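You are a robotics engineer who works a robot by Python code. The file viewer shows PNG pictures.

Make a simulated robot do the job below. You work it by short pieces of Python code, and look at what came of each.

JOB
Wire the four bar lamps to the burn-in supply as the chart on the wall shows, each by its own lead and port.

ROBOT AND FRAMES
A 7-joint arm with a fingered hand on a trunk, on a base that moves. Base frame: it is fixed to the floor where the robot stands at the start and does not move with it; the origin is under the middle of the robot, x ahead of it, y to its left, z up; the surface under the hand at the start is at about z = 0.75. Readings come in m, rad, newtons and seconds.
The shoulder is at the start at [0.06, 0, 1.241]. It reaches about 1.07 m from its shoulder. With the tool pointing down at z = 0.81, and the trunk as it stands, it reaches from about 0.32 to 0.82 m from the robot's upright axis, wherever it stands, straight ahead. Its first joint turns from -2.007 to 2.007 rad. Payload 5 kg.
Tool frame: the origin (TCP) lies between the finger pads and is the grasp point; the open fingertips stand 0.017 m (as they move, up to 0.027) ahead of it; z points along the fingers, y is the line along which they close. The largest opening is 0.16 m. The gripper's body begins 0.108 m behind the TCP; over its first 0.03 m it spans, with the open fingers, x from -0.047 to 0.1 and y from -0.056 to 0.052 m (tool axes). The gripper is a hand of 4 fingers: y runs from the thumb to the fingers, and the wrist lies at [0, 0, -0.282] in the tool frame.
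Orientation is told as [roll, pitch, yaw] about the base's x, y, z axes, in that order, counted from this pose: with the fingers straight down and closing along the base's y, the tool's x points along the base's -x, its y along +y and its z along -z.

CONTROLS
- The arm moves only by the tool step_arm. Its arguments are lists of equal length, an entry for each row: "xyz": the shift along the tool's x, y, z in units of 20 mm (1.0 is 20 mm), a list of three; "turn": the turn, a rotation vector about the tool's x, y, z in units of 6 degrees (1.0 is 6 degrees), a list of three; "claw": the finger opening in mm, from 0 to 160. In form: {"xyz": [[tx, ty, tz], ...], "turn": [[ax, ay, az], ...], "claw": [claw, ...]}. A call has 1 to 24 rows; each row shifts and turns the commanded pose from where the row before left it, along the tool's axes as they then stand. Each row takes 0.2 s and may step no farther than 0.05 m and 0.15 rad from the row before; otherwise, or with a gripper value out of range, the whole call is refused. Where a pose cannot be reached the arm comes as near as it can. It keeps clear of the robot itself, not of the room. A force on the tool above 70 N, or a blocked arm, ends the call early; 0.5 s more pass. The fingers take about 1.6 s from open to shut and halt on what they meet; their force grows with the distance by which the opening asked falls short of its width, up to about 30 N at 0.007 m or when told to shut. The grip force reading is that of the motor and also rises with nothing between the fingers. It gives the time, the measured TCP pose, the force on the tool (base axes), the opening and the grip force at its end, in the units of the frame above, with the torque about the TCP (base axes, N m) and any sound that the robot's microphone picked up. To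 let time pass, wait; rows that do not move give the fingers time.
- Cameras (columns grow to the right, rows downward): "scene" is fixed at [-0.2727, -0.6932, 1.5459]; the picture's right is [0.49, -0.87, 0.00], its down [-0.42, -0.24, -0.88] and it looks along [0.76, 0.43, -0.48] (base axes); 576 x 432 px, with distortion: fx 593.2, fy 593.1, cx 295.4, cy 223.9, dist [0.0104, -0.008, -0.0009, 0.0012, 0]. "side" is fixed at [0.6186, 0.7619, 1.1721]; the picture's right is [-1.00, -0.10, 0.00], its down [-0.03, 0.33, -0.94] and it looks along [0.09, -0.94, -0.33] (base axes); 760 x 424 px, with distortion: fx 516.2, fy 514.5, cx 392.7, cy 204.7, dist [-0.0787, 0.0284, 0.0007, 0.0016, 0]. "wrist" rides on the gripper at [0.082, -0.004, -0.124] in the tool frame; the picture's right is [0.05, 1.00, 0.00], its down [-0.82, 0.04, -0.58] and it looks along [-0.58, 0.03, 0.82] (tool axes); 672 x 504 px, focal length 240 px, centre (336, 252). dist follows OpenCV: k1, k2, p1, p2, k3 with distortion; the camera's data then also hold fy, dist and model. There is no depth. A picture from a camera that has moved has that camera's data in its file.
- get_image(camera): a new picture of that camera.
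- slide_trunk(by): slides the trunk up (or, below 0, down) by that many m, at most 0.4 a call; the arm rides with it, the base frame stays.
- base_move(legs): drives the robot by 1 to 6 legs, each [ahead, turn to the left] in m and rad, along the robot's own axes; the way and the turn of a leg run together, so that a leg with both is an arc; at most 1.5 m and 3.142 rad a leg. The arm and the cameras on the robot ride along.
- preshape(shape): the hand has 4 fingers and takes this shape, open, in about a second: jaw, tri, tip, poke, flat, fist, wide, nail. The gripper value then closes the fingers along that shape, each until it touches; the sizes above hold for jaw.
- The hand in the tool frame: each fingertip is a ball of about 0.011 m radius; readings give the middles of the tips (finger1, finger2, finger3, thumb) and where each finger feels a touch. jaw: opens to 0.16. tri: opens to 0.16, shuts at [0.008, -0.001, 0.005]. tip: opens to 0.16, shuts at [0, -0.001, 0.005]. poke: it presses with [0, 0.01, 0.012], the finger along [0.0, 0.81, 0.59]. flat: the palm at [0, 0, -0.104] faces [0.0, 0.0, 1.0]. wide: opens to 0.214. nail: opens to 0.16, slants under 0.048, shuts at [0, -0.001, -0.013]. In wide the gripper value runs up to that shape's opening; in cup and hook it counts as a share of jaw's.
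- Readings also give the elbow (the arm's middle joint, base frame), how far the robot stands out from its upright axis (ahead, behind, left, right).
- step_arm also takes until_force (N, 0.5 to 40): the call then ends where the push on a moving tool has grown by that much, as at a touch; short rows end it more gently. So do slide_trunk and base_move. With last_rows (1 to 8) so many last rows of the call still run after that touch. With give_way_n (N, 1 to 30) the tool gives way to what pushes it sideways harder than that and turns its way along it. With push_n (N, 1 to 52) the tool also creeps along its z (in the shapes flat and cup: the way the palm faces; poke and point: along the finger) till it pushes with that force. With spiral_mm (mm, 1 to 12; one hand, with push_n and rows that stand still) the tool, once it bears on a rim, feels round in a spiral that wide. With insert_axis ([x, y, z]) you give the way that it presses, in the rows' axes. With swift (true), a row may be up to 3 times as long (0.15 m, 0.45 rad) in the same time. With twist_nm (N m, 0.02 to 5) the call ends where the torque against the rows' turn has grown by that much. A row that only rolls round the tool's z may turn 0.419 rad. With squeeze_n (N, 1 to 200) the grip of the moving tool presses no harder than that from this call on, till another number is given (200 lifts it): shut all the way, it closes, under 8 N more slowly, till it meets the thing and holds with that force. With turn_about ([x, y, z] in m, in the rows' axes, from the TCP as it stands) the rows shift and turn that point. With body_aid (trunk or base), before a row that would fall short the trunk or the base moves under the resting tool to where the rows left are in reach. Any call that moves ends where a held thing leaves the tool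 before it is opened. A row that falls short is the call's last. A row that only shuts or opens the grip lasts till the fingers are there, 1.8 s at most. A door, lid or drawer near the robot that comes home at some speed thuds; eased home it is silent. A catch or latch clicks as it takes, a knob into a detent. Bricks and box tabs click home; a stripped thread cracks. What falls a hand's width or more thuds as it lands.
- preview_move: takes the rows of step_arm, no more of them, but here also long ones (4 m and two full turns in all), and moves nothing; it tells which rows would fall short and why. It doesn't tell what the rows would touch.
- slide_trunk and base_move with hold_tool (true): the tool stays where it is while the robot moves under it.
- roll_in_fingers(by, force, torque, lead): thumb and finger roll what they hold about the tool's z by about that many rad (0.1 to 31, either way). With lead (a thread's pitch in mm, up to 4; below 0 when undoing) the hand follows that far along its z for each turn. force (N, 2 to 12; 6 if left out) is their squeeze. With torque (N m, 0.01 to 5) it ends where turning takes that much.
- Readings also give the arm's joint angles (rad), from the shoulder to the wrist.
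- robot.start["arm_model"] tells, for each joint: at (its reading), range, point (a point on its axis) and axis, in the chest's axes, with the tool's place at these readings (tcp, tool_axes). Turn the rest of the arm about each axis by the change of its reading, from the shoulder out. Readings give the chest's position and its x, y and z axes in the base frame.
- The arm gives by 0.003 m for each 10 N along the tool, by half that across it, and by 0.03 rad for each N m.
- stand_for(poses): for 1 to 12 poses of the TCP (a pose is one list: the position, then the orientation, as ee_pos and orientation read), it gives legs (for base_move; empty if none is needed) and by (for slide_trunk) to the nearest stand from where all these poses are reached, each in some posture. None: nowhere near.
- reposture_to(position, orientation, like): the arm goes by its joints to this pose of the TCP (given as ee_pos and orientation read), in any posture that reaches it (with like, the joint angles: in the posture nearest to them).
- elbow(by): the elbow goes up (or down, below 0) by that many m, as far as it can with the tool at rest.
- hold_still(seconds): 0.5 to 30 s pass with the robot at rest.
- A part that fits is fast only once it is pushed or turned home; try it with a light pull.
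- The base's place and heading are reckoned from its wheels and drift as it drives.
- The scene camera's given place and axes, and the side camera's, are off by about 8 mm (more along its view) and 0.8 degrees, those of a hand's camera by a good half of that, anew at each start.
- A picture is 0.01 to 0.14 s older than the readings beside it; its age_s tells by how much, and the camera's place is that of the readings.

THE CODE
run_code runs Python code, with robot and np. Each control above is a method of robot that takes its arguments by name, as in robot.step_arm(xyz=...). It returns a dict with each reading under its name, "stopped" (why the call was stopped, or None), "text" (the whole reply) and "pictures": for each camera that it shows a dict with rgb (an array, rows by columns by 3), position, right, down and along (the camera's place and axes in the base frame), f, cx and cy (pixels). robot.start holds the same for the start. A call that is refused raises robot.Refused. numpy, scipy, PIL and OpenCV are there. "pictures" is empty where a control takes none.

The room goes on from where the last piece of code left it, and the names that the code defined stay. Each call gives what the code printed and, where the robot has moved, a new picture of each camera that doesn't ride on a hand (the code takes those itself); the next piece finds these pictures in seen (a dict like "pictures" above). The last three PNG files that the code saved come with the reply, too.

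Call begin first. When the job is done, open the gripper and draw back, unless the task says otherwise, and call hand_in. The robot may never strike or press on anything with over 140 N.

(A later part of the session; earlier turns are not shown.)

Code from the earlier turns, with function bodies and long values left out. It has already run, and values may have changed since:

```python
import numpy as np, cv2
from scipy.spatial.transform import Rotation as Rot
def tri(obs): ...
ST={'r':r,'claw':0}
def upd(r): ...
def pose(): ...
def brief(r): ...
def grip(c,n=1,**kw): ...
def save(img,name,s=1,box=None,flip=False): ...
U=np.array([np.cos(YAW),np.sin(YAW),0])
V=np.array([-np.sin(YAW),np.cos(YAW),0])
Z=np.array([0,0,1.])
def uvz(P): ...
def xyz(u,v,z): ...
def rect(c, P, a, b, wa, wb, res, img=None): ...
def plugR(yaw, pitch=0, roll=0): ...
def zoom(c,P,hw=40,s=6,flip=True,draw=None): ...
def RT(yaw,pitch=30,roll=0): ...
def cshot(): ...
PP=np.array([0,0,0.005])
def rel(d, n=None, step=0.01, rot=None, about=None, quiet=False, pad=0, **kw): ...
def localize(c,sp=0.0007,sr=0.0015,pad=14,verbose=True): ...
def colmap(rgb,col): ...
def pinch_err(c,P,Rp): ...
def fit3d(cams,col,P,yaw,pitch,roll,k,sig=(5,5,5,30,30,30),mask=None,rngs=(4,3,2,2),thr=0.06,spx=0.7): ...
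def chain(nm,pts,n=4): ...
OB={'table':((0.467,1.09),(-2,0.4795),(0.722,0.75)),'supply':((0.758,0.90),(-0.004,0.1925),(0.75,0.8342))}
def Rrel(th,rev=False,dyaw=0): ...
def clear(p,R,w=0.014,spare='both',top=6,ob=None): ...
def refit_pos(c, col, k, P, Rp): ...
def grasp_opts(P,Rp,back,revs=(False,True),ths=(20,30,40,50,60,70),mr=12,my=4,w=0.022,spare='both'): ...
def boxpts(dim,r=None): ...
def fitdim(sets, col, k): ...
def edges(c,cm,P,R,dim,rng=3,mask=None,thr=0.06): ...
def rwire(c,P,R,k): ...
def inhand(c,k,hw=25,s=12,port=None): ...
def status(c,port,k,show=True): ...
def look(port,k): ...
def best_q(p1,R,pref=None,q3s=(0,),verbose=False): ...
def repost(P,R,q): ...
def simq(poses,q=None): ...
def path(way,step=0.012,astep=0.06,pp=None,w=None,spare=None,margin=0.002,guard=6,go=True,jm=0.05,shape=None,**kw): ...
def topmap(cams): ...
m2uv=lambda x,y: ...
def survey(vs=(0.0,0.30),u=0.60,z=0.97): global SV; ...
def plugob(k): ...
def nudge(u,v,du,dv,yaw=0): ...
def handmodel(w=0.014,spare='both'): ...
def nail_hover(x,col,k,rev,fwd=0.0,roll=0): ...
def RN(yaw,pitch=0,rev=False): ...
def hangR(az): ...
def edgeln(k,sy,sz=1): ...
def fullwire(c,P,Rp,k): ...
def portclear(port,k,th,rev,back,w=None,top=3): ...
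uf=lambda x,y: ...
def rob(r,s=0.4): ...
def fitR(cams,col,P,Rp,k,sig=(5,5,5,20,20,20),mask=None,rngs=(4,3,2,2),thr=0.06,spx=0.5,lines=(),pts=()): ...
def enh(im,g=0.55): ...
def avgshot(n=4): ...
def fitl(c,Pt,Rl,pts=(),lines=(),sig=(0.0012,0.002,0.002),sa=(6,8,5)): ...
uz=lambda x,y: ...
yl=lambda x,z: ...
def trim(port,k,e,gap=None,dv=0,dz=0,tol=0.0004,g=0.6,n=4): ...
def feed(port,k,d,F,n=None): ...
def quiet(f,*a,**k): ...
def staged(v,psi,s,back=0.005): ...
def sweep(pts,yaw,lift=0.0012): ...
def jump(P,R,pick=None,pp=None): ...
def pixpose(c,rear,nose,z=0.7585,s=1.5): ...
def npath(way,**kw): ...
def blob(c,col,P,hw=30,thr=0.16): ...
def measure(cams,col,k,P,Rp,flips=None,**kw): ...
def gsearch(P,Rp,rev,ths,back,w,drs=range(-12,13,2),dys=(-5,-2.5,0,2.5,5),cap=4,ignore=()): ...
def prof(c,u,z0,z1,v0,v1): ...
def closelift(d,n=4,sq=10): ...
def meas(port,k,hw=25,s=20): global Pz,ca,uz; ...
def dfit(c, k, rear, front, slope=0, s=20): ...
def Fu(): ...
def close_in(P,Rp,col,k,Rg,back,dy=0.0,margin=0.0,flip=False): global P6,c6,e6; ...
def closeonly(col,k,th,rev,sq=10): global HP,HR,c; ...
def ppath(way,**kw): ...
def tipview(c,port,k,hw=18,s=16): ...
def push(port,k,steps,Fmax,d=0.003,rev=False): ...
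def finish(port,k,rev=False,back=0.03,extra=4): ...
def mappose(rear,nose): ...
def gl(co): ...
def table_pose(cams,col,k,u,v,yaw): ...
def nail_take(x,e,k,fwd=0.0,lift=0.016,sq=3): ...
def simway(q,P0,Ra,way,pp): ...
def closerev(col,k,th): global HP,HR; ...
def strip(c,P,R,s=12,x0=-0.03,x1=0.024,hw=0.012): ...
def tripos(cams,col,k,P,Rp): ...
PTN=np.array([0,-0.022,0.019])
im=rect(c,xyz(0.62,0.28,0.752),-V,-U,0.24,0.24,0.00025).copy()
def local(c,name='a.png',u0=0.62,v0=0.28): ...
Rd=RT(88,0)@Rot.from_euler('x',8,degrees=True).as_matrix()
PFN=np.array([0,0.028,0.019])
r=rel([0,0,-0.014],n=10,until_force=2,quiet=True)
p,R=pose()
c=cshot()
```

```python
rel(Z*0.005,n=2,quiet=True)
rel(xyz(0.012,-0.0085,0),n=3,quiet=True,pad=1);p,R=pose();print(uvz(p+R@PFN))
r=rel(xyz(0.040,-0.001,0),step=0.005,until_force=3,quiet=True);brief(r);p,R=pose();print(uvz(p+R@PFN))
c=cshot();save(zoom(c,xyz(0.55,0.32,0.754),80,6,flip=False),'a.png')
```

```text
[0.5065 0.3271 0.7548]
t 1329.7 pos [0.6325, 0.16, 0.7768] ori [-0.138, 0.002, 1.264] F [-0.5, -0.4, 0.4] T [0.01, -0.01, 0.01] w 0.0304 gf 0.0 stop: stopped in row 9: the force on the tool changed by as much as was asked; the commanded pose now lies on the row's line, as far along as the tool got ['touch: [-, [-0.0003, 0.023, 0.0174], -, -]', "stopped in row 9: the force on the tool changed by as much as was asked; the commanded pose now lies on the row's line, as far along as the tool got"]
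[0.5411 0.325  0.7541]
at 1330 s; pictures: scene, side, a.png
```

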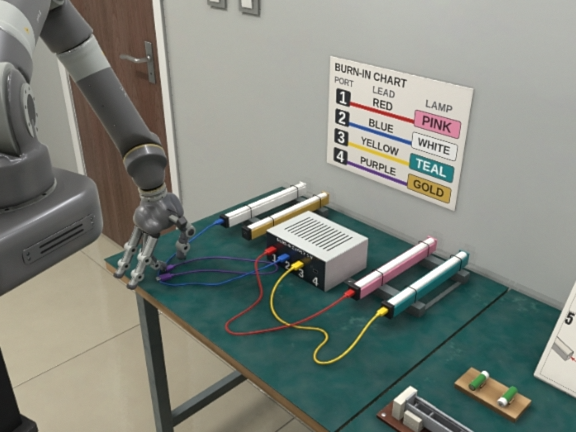

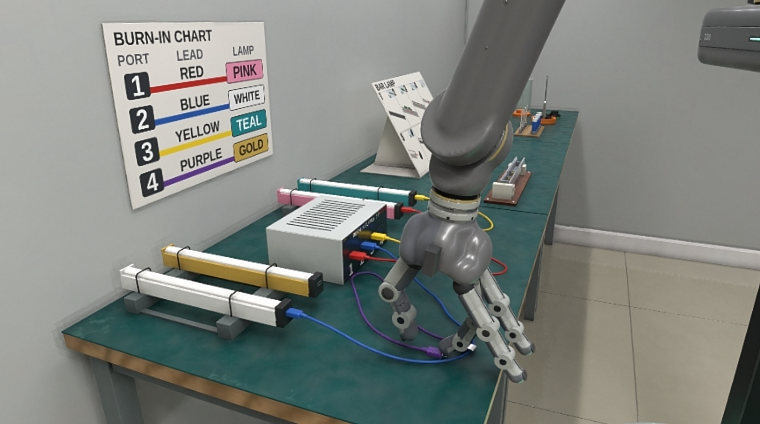

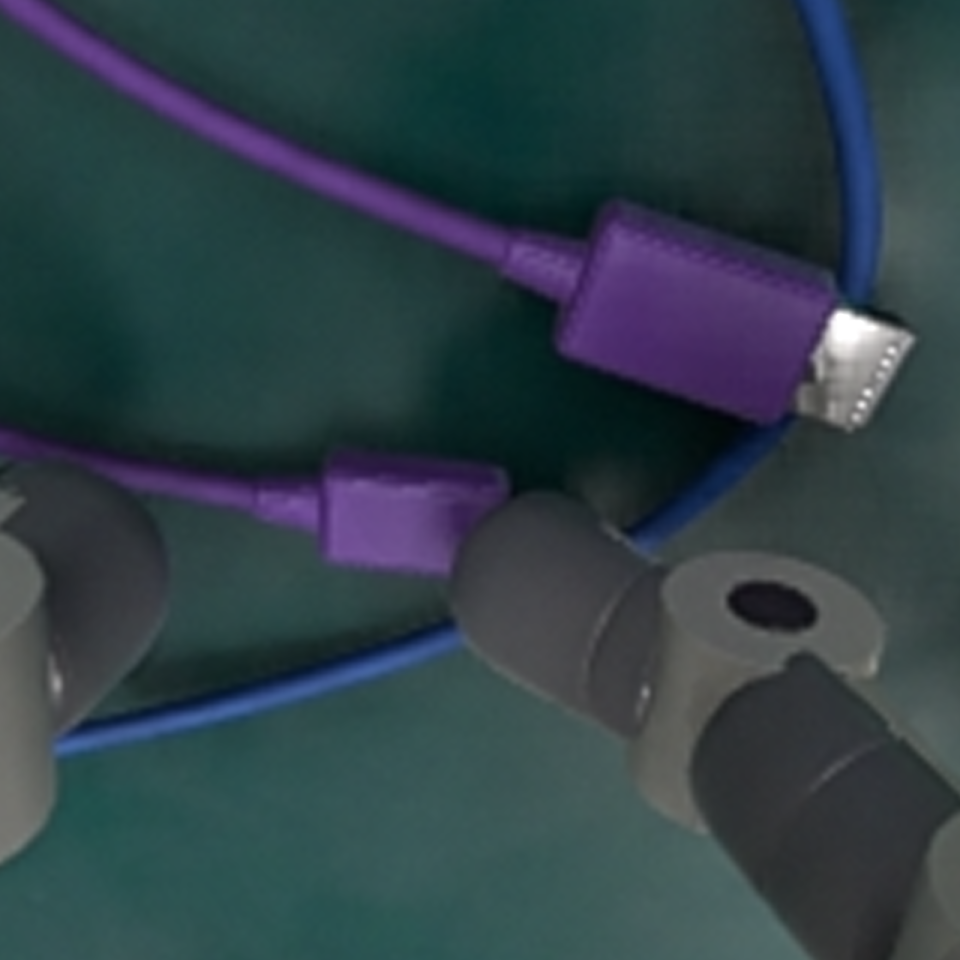

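```python
r=rel(xyz(0.020,-0.002,0.0005),step=0.005,until_force=5,quiet=True);brief(r);p,R=pose();print(uvz(p+R@PFN))
c=cshot();save(zoom(c,xyz(0.57,0.32,0.754),80,6,flip=False),'a.png')
```

```text
t 1331.6 pos [0.6526, 0.1531, 0.7778] ori [-0.136, 0.0, 1.264] F [-1.1, -0.6, 1.6] T [0.03, -0.02, 0.05] w 0.0304 gf 0.1 stop: None ['touch: [-, [0.0006, 0.0237, 0.0171], -, -]']
[0.5622 0.3238 0.7552]
at 1332 s; pictures: scene, side, a.png
```

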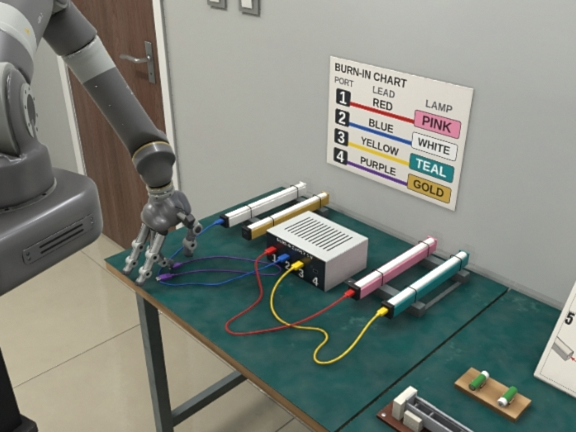

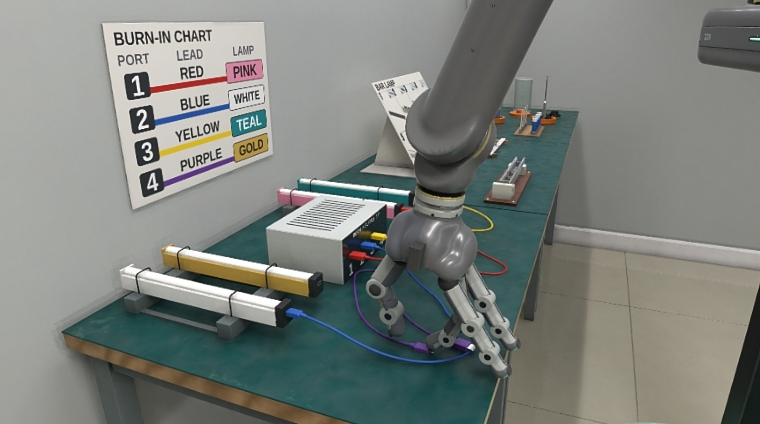

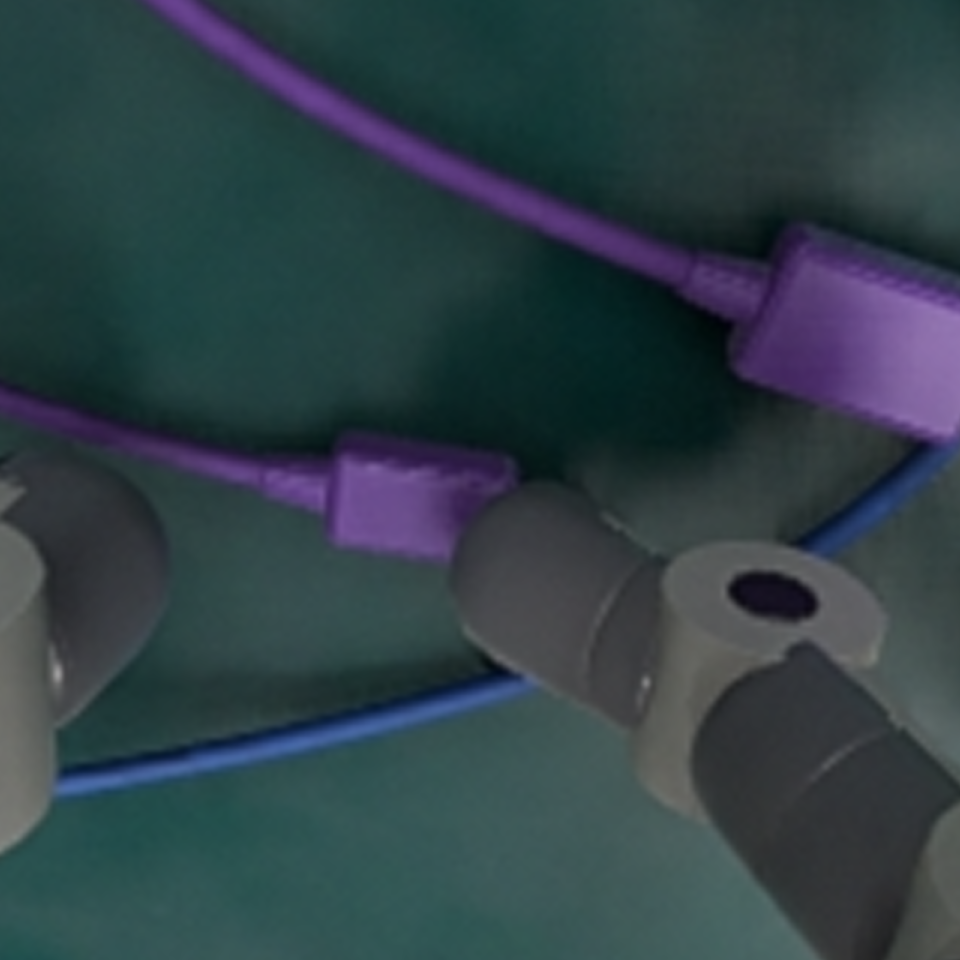

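```python
r=rel(xyz(0.022,-0.005,0.0),step=0.005,until_force=5,quiet=True);brief(r)
rel(xyz(-0.002,0,0.05),n=4,quiet=True)
path([(xyz(0.59,0.31,0.83),RT(168,0))],guard=0,step=0.025,astep=0.12)
c=localize(cshot());local(c)
xC=table_pose([c],'pur','C',0.596,0.318,166)
```

```text
t 1333.7 pos [0.6694, 0.141, 0.7783] ori [-0.137, 0.001, 1.263] F [-0.1, 0.0, 0.7] T [0.01, 0.01, 0.02] w 0.031 gf 0.0 stop: None []
rows 12 least clearance ('tnail/blue_l2', 44.9, 4) joint margin (0.7, 5) q end [-0.6  1.1 -0.4  1.8 -2.2 -0.5 -1.3]
t 1337.8 pos [0.6531, 0.1395, 0.8365] ori [0.003, -0.001, 2.659] F [-0.6, -0.4, 0.4] T [-0.01, 0.01, -0.01] w 0.0303 gf 0.0 stop: None []
   q [-0.599, 1.08, -0.401, 1.763, -2.162, -0.559, -1.321]
loc: none
pur C [597.3 320.8 753.7 176.2   0.    0. ]
at 1338 s; pictures: scene, side, a.png
```

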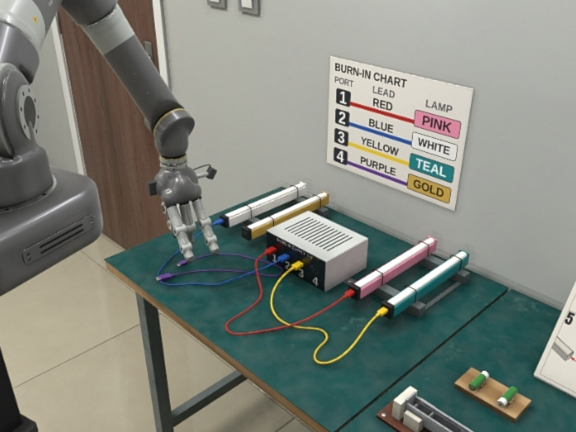

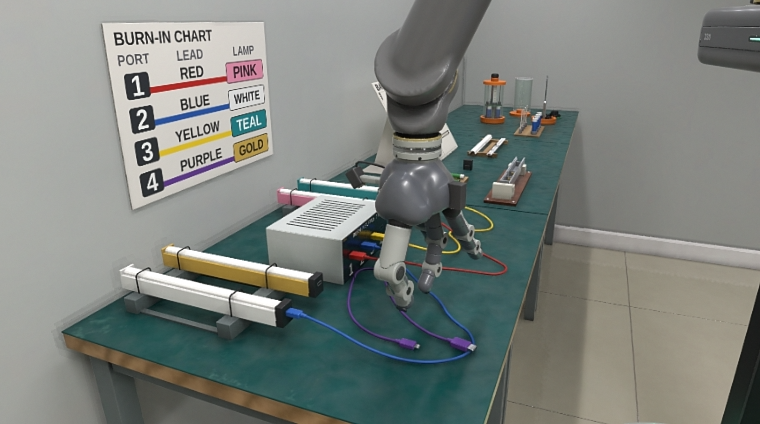

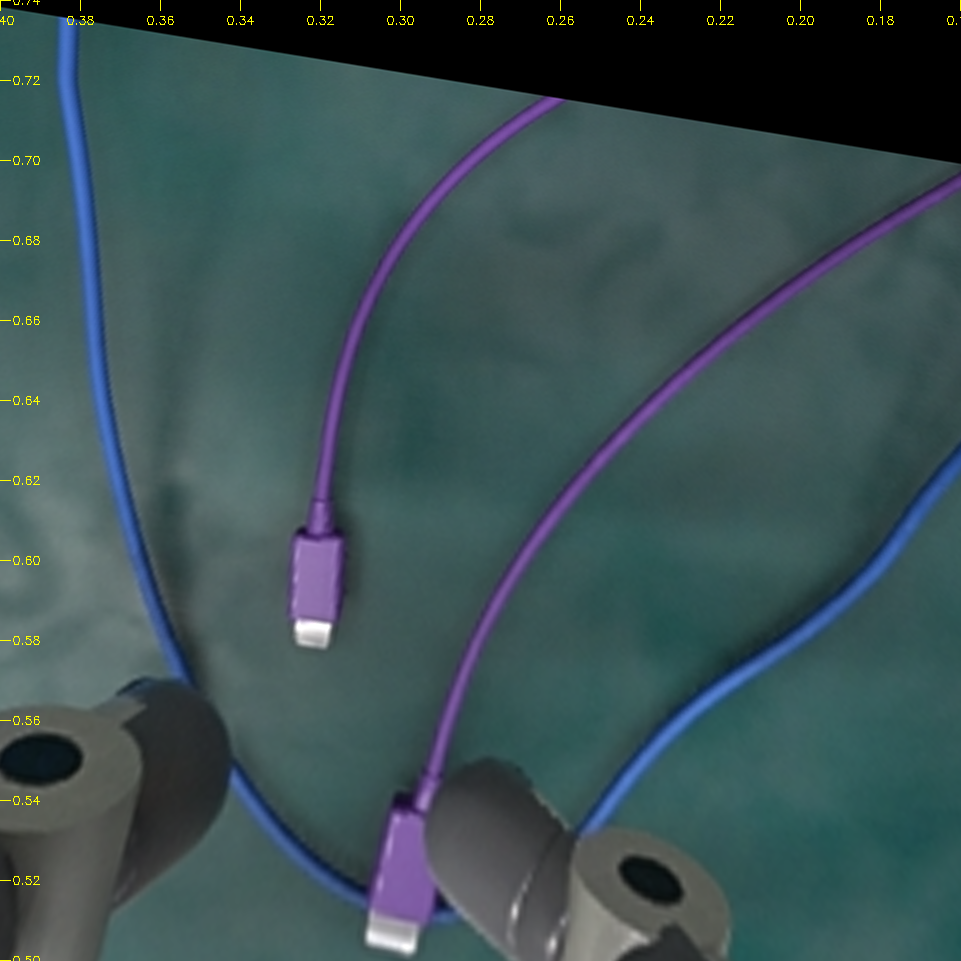

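```python
x,e=nail_hover(xC,'pur','C',False)
way=[((0.56,0.335,0.778),172),((0.46,0.35,0.776),170),((0.417,0.355,0.768),168,-15),((0.412,0.355,0.722),168,-42)]
npath(way,step=0.02,astep=0.12,go=False)
```

```text
rows 2 least clearance ('thumb/blue_l2', 46.7, 2) joint margin (0.68, 5) q end [-0.6  1.2 -0.4  1.7 -2.2 -0.5 -1.4]
t 1343.4 pos [0.6609, 0.1479, 0.7996] ori [0.001, -0.003, 2.805] F [-0.6, 0.8, 0.2] T [0.0, 0.01, 0.04] w 0.0189 gf 0.1 stop: None []
   q [-0.569, 1.166, -0.354, 1.682, -2.187, -0.522, -1.449]
rows 3 least clearance ('tnail/table', 15.7, 3) joint margin (0.68, 5) q end [-0.5  1.2 -0.3  1.6 -2.2 -0.5 -1.5]
t 1345.1 pos [0.6608, 0.1465, 0.7663] ori [-0.001, -0.003, 2.803] F [0.1, -0.3, -0.2] T [0.01, 0.03, 0.0] w 0.0189 gf 0.0 stop: None []
   q [-0.548, 1.241, -0.33, 1.63, -2.171, -0.487, -1.473]
pur C [597.3 320.4 753.8 177.3   0.    0. ]
pinch rel plug [ 0.2  1.2 16.4] tips y [ 0.0202 -0.0226]
rows 16 least clearance ('fnail/table', 19.0, 1) joint margin (0.51, 4) q end [-1.   1.4  0.   1.9 -2.   0.9 -1.6]
at 1346 s; pictures: scene, side, a.png
```

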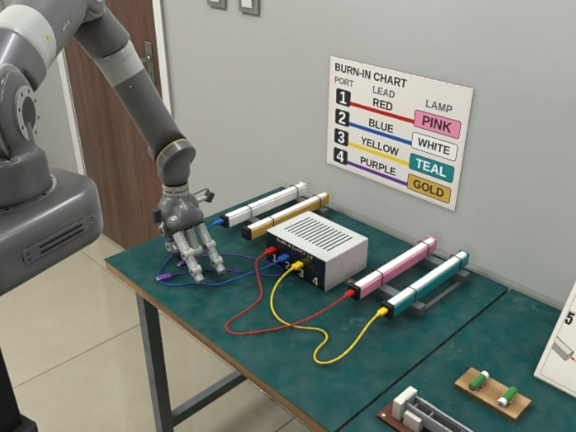

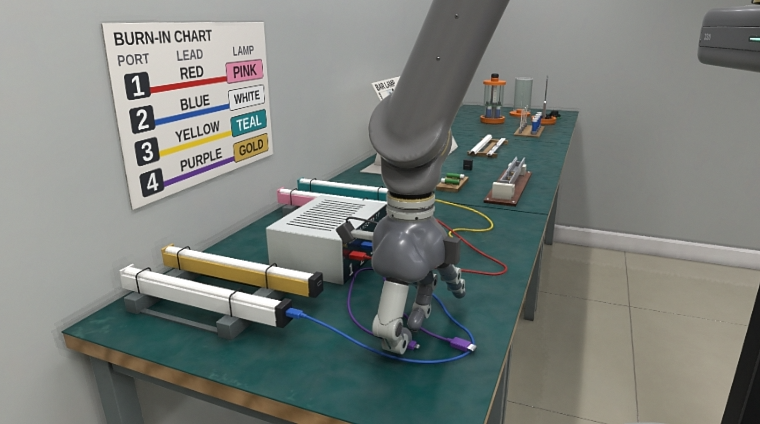

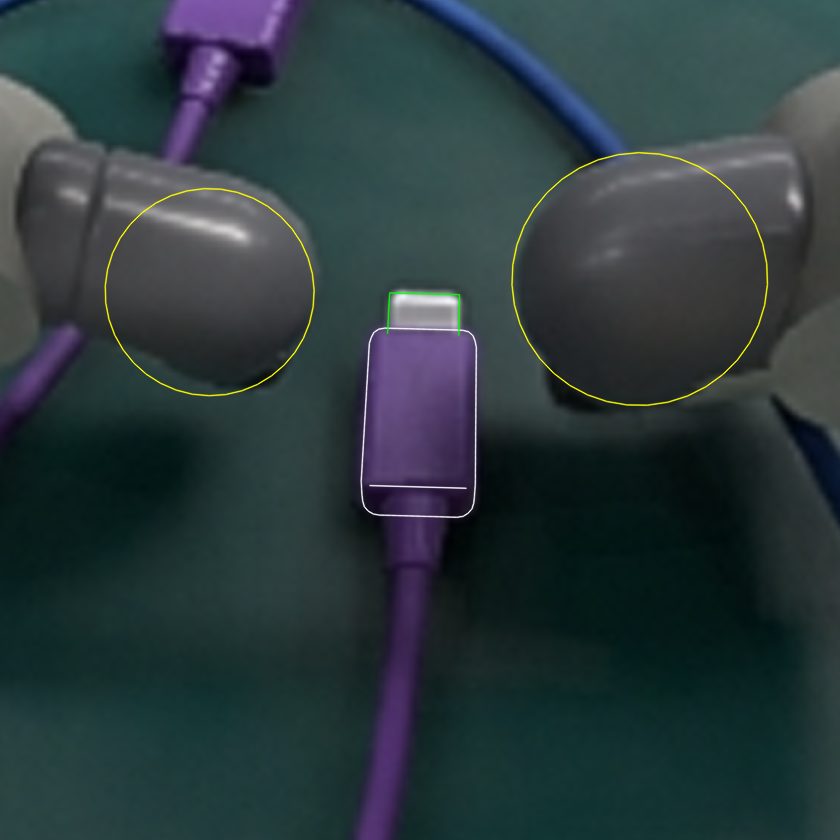

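```python
r=nail_take(x,e,'C',lift=0.016,sq=3)
if not r['stopped'] and r['grip_width']>0.005:
    npath(way,step=0.018,astep=0.12,guard=0,margin=0.0)
    r=grip(30,3,squeeze_n=200);brief(r)
    upd(robot.hold_still(seconds=1.0))
c=cshot();save(c['rgb'],'w.png',1.5)
```

```text
t 1349.8 pos [0.6597, 0.1488, 0.7482] ori [0.009, -0.001, 2.801] F [-1.3, -1.4, 4.2] T [-0.37, 0.16, 0.02] w 0.0084 gf 2.9 stop: None ['touch: [[0.03, 0.1189, 0.0008], [0.0, 0.0054, -0.0091], [-0.0303, 0.1168, -0.0004], [0.0004, -0.008, -0.0093]]']
t 1350.6 pos [0.6599, 0.1506, 0.764] ori [0.001, 0.0, 2.803] F [-0.1, 0.1, -0.2] T [-0.02, -0.02, 0.01] w 0.0079 gf 2.5 stop: None ['touch: [-, [-0.0002, 0.0048, -0.0082], -, [-0.0007, -0.0073, -0.0094]]']
rows 16 least clearance ('f3in/table', 1.4, 1) joint margin (0.51, 4) q end [-1.   1.4  0.   1.9 -2.   0.9 -1.6]
t 1354.0 pos [0.4986, 0.2303, 0.7485] ori [-0.006, 0.408, 2.658] F [0.1, 0.3, -0.6] T [-0.02, 0.02, 0.01] w 0.0 gf 3.4 stop: stopped in row 15: the held thing left the tool; the commanded pose is now the measured one ['stopped in row 15: the held thing left the tool; the commanded pose is now the measured one']
Traceback (most recent call last):
  File "code232", line 3, in <module>
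    npath(way,step=0.018,astep=0.12,guard=0,margin=0.0)
    ~~~~~^^^^^^^^^^^^^^^^^^^^^^^^^^^^^^^^^^^^^^^^^^^^^^
  File "code121", line 3, in npath
    return path([(xyz(*w[0]),RN(w[1],w[2] if len(w)>2 else 0,rev)) for w in way],pp=PN,**kw)
  File "code71", line 48, in path
    if r['stopped']: brief(r);raise RuntimeError('stopped')
                              ^^^^^^^^^^^^^^^^^^^^^^^^^^^^^
RuntimeError: stopped
at 1354 s; pictures: scene, side
```

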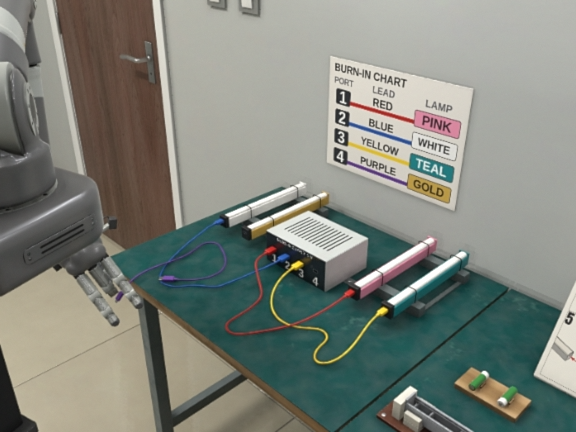

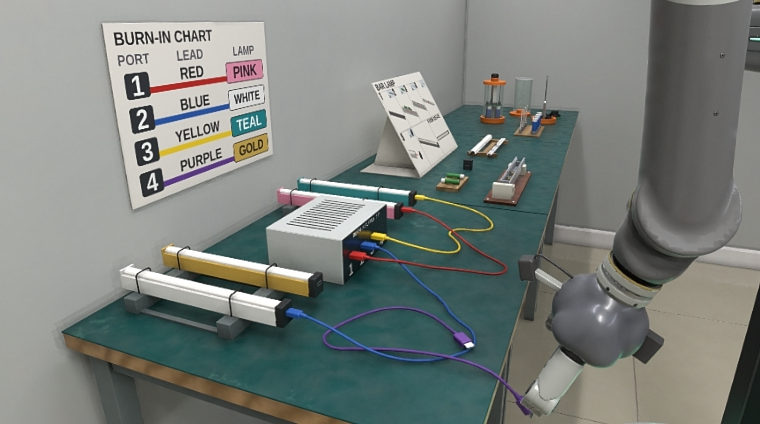

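```python
p,R=pose();rel(-R[:,2]*0.045,step=0.015)
ST['claw']=40;r=upd(robot.preshape(shape='tip'));r=grip(40,1,squeeze_n=200)
c=cshot();save(c['rgb'],'w.png',1.5)
save(seen['side']['rgb'],'s.png',4,box=(280,270,560,424))
```

```text
t 1355.5 pos [0.4834, 0.2374, 0.7888] ori [-0.009, 0.407, 2.656] F [0.2, -1.1, 0.0] T [-0.03, -0.01, -0.04] w 0.0 gf 3.2 stop: None []
at 1360 s; pictures: scene, side, w.png, s.png
```

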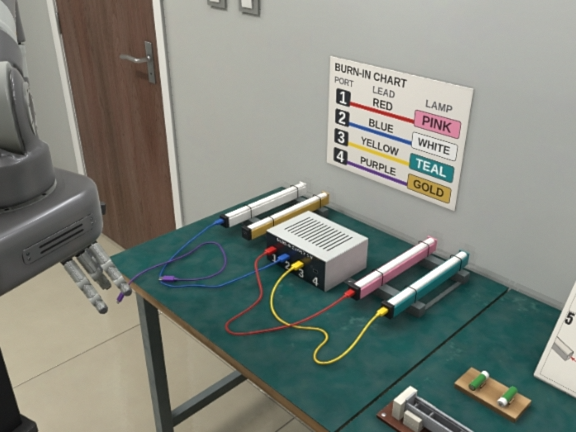

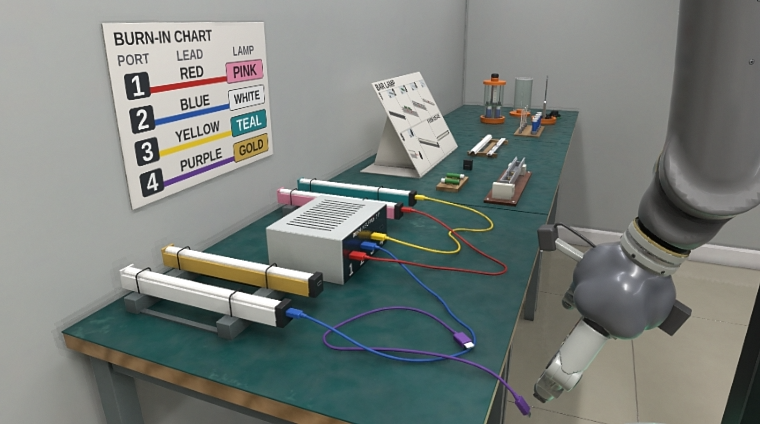

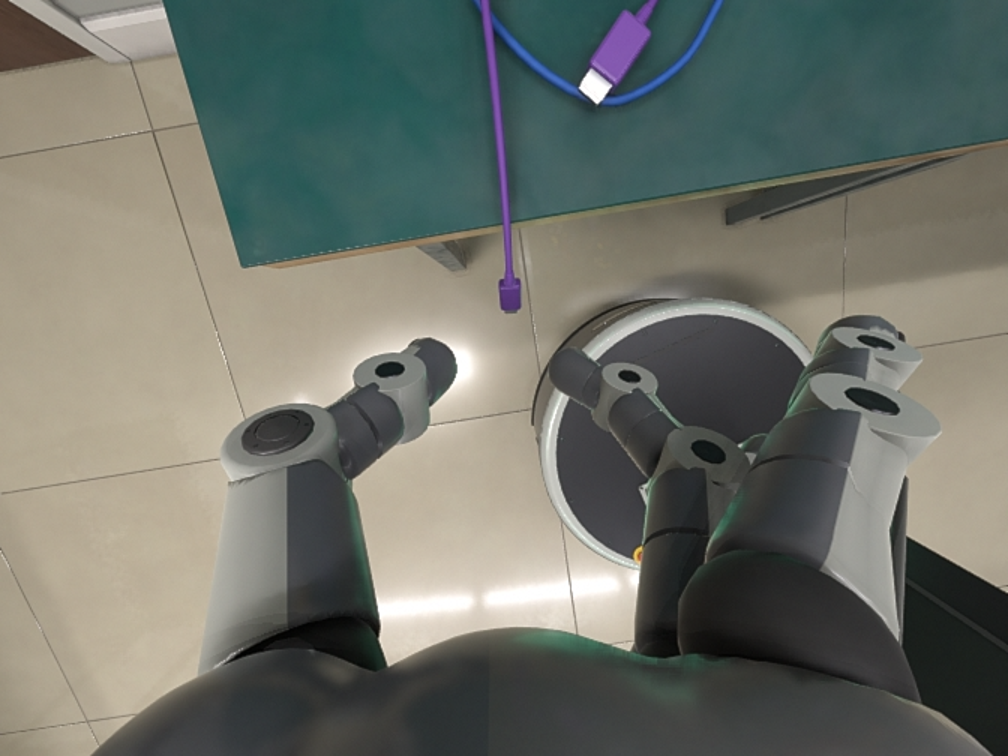

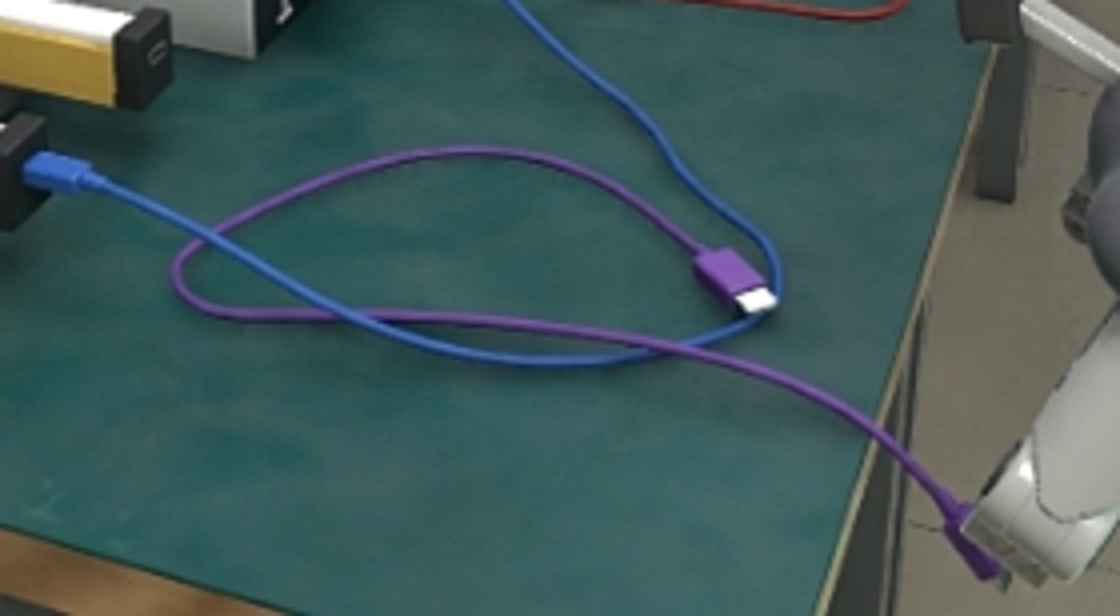

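```python
P,res=tri([(c,np.array([510,296])/1.5),(seen['side'],np.array([523,406.]))]);print(uvz(P),res)
Rp=plugR(168,-50)
Rv=Rp@Rrel(12,False);cams=[]
Pv=P-Rv[:,2]*0.045+Rv[:,0]*-0.008
path([(Pv,Rv)],guard=4,step=0.012);cams.append(cshot())
path([(Pv+Rp[:,1]*0.04,Rv)],guard=4,step=0.012);cams.append(cshot())
path([(Pv-Rp[:,1]*0.04,Rv)],guard=4,step=0.012);cams.append(cshot())
Rv=Rp@Rrel(50,False)
path([(P-Rv[:,2]*0.04+Rp[:,2]*0.015,Rv)],guard=4,step=0.012);cams.append(cshot())
P,Rp=measure(cams,'pur','C',P,Rp)
P2=tripos(cams,'pur','C',P,Rp)
```

```text
[0.4308 0.3475 0.7154] [array([0.9, 4.2]), array([-3. , -0.6])]
rows 5 least clearance ('tnail/table', 45.8, 3) joint margin (0.47, 4) q end [-1.   1.3  0.   2.  -2.   0.8 -1.5]
t 1361.7 pos [0.4765, 0.2364, 0.752] ori [0.008, 0.666, 2.664] F [0.6, -0.4, -0.1] T [0.02, -0.02, 0.01] w 0.0401 gf 0.1 stop: None []
   q [-1.052, 1.307, 0.017, 1.988, -1.991, 0.817, -1.553]
rows 4 least clearance ('tnail/table', 48.9, 1) joint margin (0.48, 4) q end [-1.1  1.3  0.   2.1 -2.1  0.8 -1.4]
t 1364.2 pos [0.4559, 0.2009, 0.7481] ori [-0.008, 0.663, 2.654] F [0.0, -0.3, 0.4] T [0.02, 0.01, -0.01] w 0.0401 gf 0.1 stop: None []
   q [-1.042, 1.319, 0.023, 2.087, -2.152, 0.86, -1.388]
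rows 7 least clearance ('tnail/table', 39.3, 7) joint margin (0.5, 4) q end [-1.   1.3  0.   1.9 -1.9  0.8 -1.7]
t 1368.5 pos [0.4937, 0.2699, 0.75] ori [0.006, 0.665, 2.664] F [0.6, -0.5, 0.6] T [0.01, 0.02, 0.0] w 0.0401 gf 0.0 stop: None []
   q [-1.042, 1.3, 0.031, 1.897, -1.883, 0.813, -1.705]
rows 12 least clearance ('thumb/table', 31.1, 12) joint margin (0.53, 4) q end [-0.7  1.1 -0.1  2.  -1.8 -0.1 -1.7]
t 1371.9 pos [0.4978, 0.2248, 0.7711] ori [-0.002, -0.003, 2.659] F [0.3, 1.4, -0.4] T [-0.01, 0.0, 0.02] w 0.0401 gf 0.0 stop: None []
   q [-0.686, 1.098, -0.115, 2.011, -1.873, -0.126, -1.66]
Traceback (most recent call last):
  File "code234", line 10, in <module>
    P,Rp=measure(cams,'pur','C',P,Rp)
         ~~~~~~~^^^^^^^^^^^^^^^^^^^^^
  File "code131", line 8, in measure
    P,res=tri([(c_,blob(c_,col,P)) for c_ in cams]);print('tri',uvz(P).round(4),res)
                   ~~~~^^^^^^^^^^
  File "code131", line 6, in blob
    i=1+np.argmin(np.linalg.norm(ce[1:]-q,axis=1));return ce[i]
        ~~~~~~~~~^^^^^^^^^^^^^^^^^^^^^^^^^^^^^^^^^
ValueError: attempt to get argmin of an empty sequence
at 1372 s; pictures: scene, side
```

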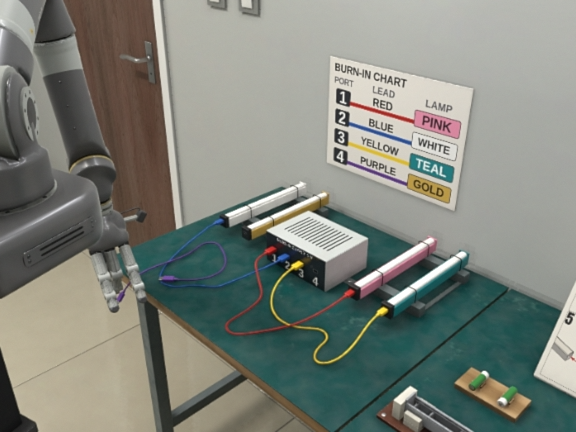

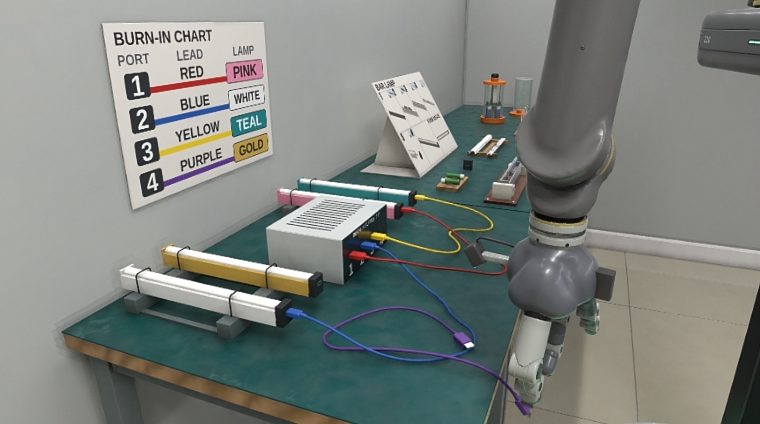

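```python
save(np.vstack([np.hstack([zoom(c_,P,40,5,flip=False) for c_ in cams]),np.hstack([zoom(dict(c_,rgb=np.repeat((np.clip(colmap(c_['rgb'],'pur'),0,0.4)*637).astype('u1')[...,None],3,2)),P,40,5,flip=False) for c_ in cams])]),'a.png')
```

```text
at 1372 s; pictures: a.png
```

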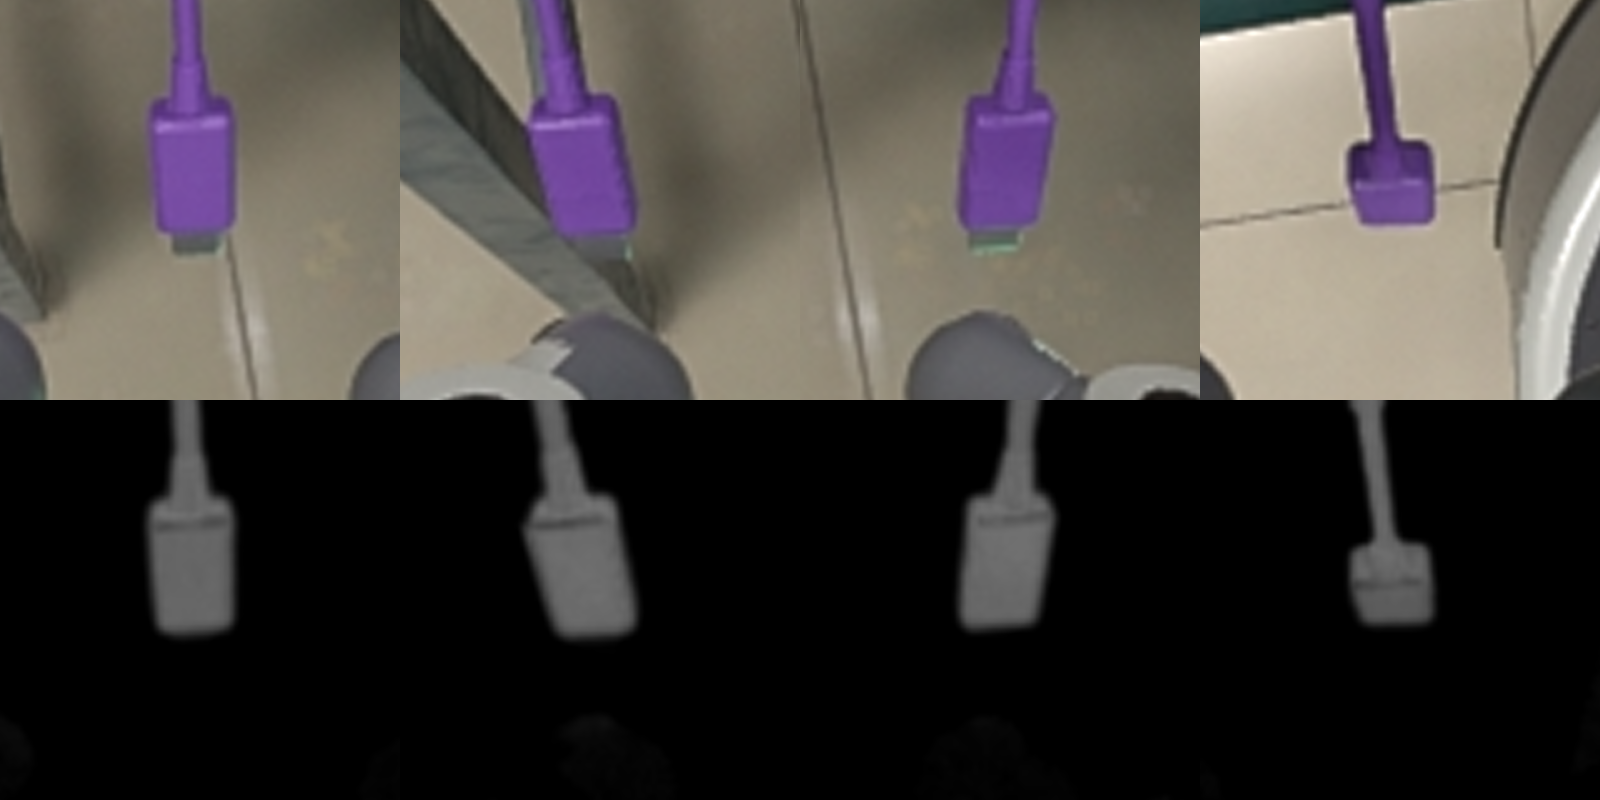

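```python
_blob0=blob
def blob(c,col,P,hw=30,thr=None): return _blob0(c,col,P,hw,thr or (0.09 if col=='pur' else 0.16))
P,Rp=measure(cams,'pur','C',P,Rp,spx=0.8)
P2=tripos(cams,'pur','C',P,Rp)
G=gsearch(P,Rp,False,(50,55,58),0.004,0.026)
```

```text
tri [0.4358 0.3476 0.722 ] [array([ 0.1, -0.3]), array([ 0.7, -1. ]), array([-1. ,  0.9]), array([0.1, 0.6])]
pur C d [-0.6  0.4 -1.7 -2.4  2.5  5.3] px [-0.2  0.2 -0.6  0.5  0.7 -0.6  0.  -0.1] [122, 130, 123, 87] cost 9.1 uvz [435.2 348.  720.3] axes x [-0.61  0.04 -0.79] z [-0.78  0.12  0.61]
yaw,pitch(down),roll [176.7  52.3   4.4]
tri [435.2 348.1 720.6] rms 0.45
th 50 dr 6 dy 0 [('thumb/table', 6.0), ('f1in/table', 6.0), ('f1open/table', 15.1)]
th 55 dr 4 dy -5 [('thumb/table', 3.9), ('f1in/table', 5.5), ('f1open/table', 12.3)]
th 58 dr 4 dy -2.5 [('f1in/table', 1.9), ('thumb/table', 2.3), ('f1open/table', 8.7)]
at 1372 s; pictures: a.png
```

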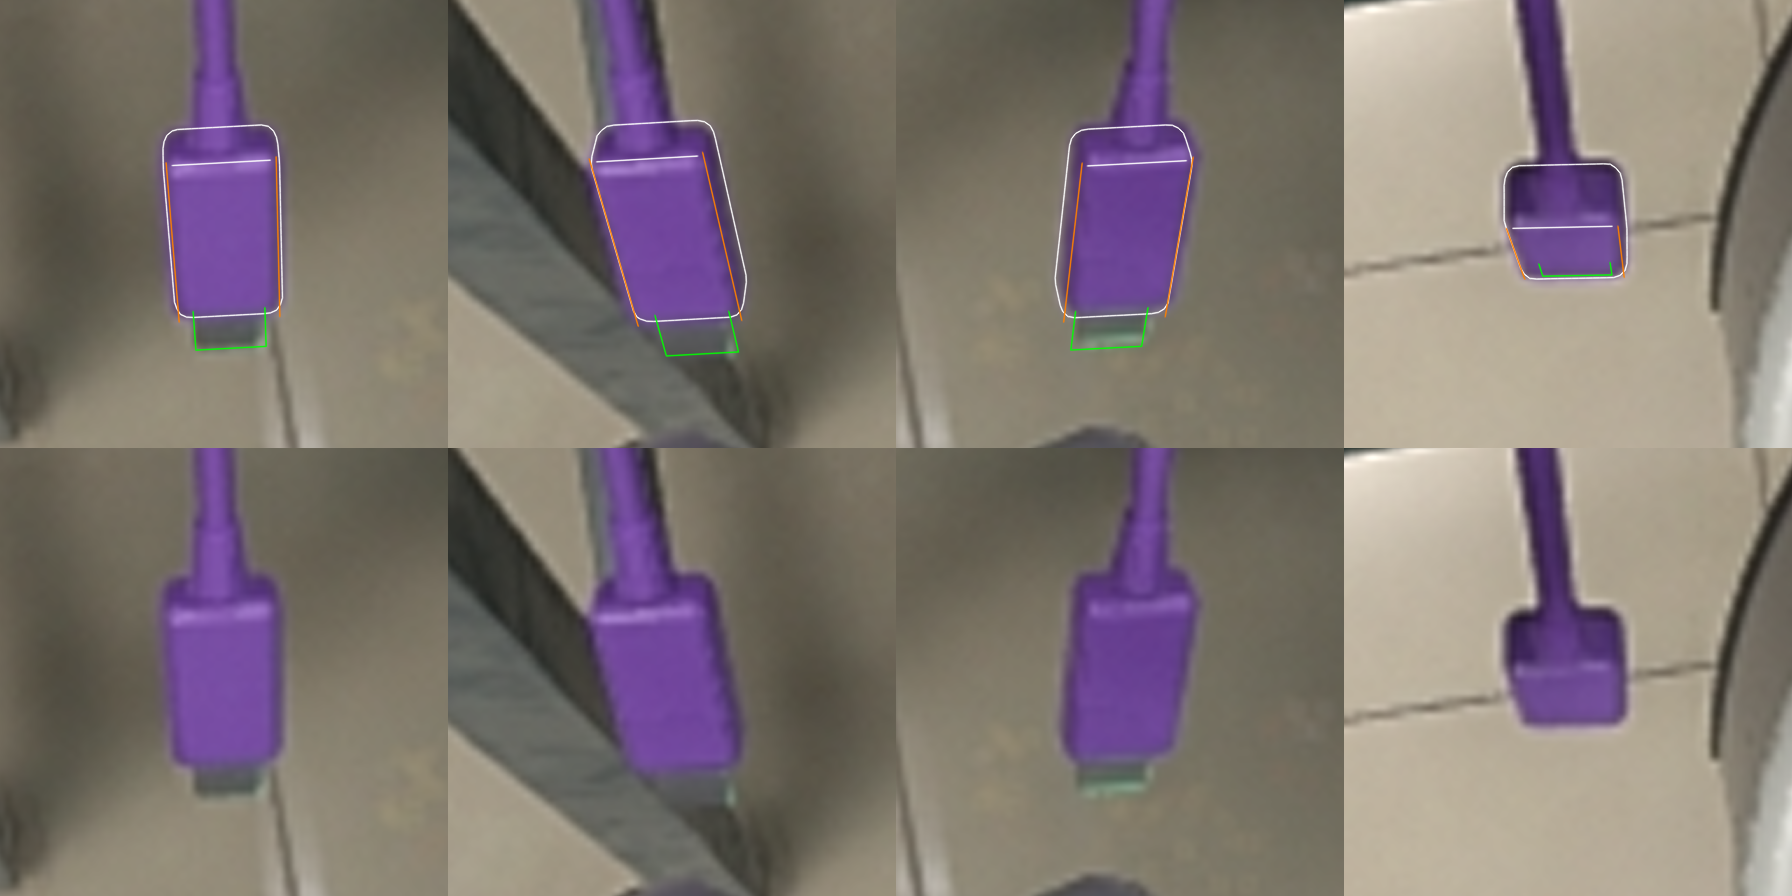

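```python
th=55;back=0.0045;P=P2
for dr,dy in ((4,-5),(4,-2.5),(3,-3),(5,-3)):
    Rg=Rp@Rot.from_euler('xz',[dr,dy],degrees=True).as_matrix()@Rrel(th,False);print(dr,dy,clear(P-Rp[:,0]*back-Rg@PP,Rg,0.024,'both',3))
Rg=Rp@Rot.from_euler('xz',[4,-3.5],degrees=True).as_matrix()@Rrel(th,False)
grip(24,1)
Pg=P-Rp[:,0]*back
path([(Pg-Rg[:,2]*0.03+Rp[:,2]*0.006,Rg)],guard=3,step=0.008)
close_in(P,Rp,'pur','C',Rg,back)
```

```text
4 -5 [('thumb/table', 4.2), ('f1in/table', 5.3), ('f1open/table', 12.3)]
4 -2.5 [('f1in/table', 3.4), ('thumb/table', 4.3), ('f1open/table', 10.6)]
3 -3 [('f1in/table', 2.4), ('thumb/table', 5.1), ('f1open/table', 9.2)]
5 -3 [('thumb/table', 3.4), ('f1in/table', 5.1), ('f1open/table', 12.9)]
rows 3 least clearance ('thumb/table', 15.6, 3) joint margin (0.58, 4) q end [-0.8  1.2 -0.3  1.9 -1.9 -0.3 -1.5]
t 1375.1 pos [0.5126, 0.2214, 0.7623] ori [0.043, -0.045, 2.66] F [0.3, -0.2, -0.2] T [-0.01, 0.02, -0.06] w 0.024 gf 0.0 stop: None []
   q [-0.791, 1.161, -0.269, 1.918, -1.93, -0.349, -1.443]
rows 3 least clearance ('thumb/table', 6.8, 3) joint margin (0.66, 4) q end [-0.8  1.2 -0.2  1.9 -1.9 -0.3 -1.5]
t 1376.4 pos [0.5181, 0.2161, 0.7417] ori [0.032, -0.039, 2.65] F [-0.1, -0.1, 0.7] T [0.0, -0.01, 0.03] w 0.024 gf 0.1 stop: None []
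   q [-0.747, 1.206, -0.236, 1.883, -1.909, -0.305, -1.497]
shift [-0.02  0.24] 76
pinch err [-16.    1.3   5.2]
shift [-0.5  -0.33] 88
pinch err [-3.8  0.8  0.8]
shift [ 0.4  -0.86] 86
pinch err [-4.1 -0.4  0.4]
t 1380.0 pos [0.5163, 0.2195, 0.7285] ori [0.032, -0.039, 2.65] F [0.4, 0.6, 0.0] T [0.01, -0.02, -0.01] w 0.024 gf 0.0 stop: None ['mean force: [0.03, -0.02, -0.3]']
at 1380 s; pictures: scene, side, a.png
```

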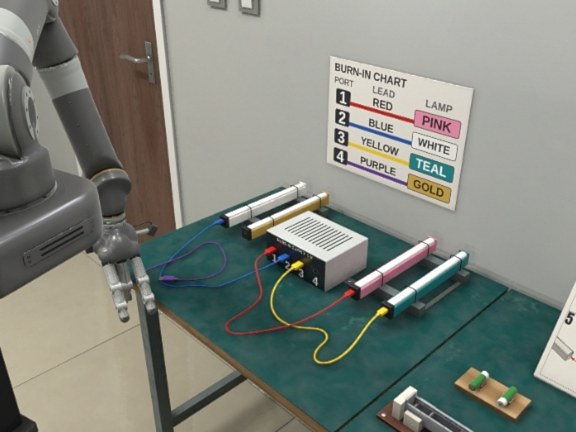

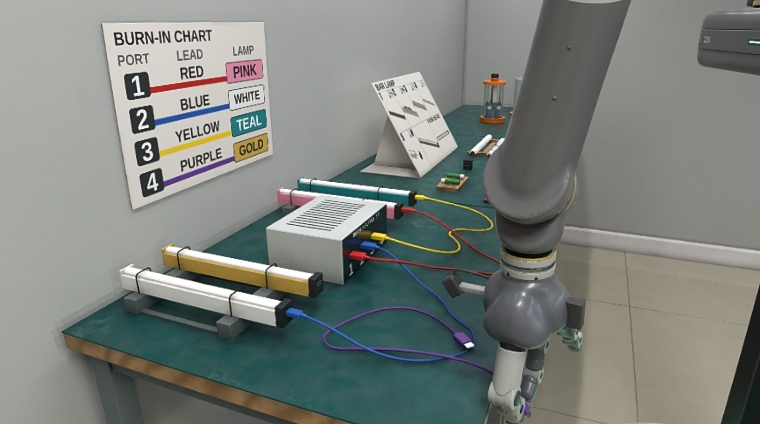

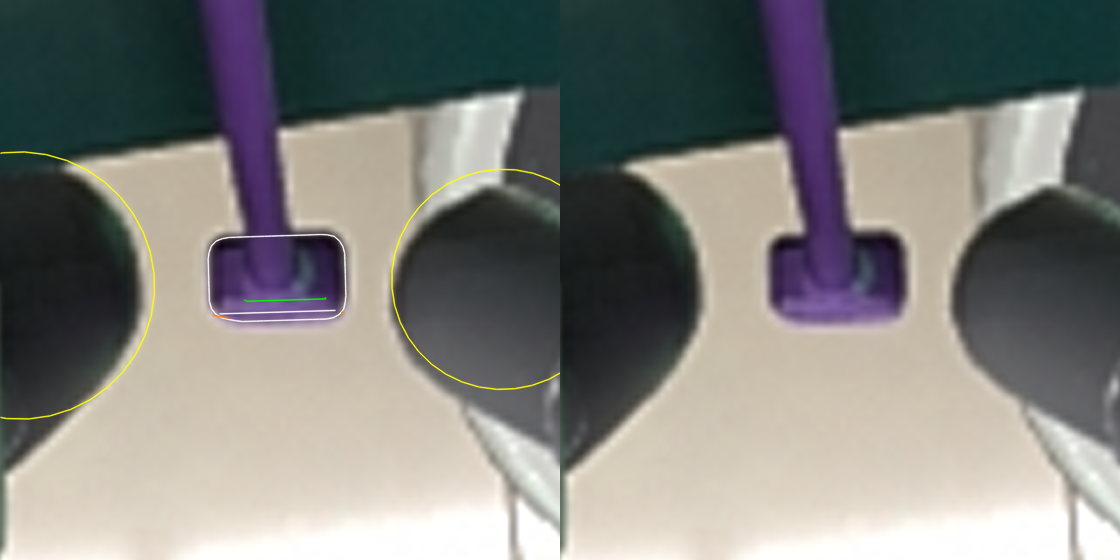

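```python
closeonly('pur','C',th,False)
ppath([((0.415,0.35,0.725),176,-52)],step=0.01,guard=0,margin=0.0)
way=[((0.405,0.36,0.78),165,-50),((0.44,0.385,0.84),125,-42),((0.53,0.39,0.87),70,-35),((0.62,0.33,0.87),25,-30),((0.68,0.274,0.85),0,-25)]
ppath(way,step=0.02,astep=0.1,go=False)
c=cshot();save(enh(inhand(c,'C',34,9),0.7),'b.png')
```

```text
t 1382.0 pos [0.5163, 0.2195, 0.7285] ori [0.032, -0.039, 2.65] F [0.0, 0.5, -0.7] T [0.04, 0.0, 0.01] w 0.0092 gf 9.7 stop: None ['mean force: [-0.17, -0.01, -0.12]', 'touch: [-, [0.0003, 0.0064, 0.0061], -, [-0.0001, -0.0064, 0.0039]]']
hand fit d [-0.  -0.  -0.5 -2.9 -1.1 -0.7] 34 med 0.03
rel [2.9 1.1 0.7] [-4.1 -0.1  1. ]
rows 3 least clearance ('f1in/table', 8.5, 1) joint margin (0.66, 4) q end [-0.8  1.2 -0.2  1.9 -1.9 -0.2 -1.6]
t 1383.5 pos [0.4946, 0.2222, 0.7343] ori [0.045, -0.036, 2.766] F [0.8, 0.0, 0.6] T [-0.03, 0.01, -0.01] w 0.0092 gf 9.8 stop: None ['touch: [-, [-0.0008, 0.0075, 0.0064], -, [0.0001, -0.006, 0.0042]]']
   q [-0.757, 1.211, -0.187, 1.909, -1.925, -0.234, -1.609]
rows 34 least clearance ('f1in/table', 28.0, 1) joint margin (0.49, 4) q end [-0.7  1.1 -0.5  2.  -0.2 -0.3 -0.4]
at 1384 s; pictures: scene, side, a.png, b.png
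```

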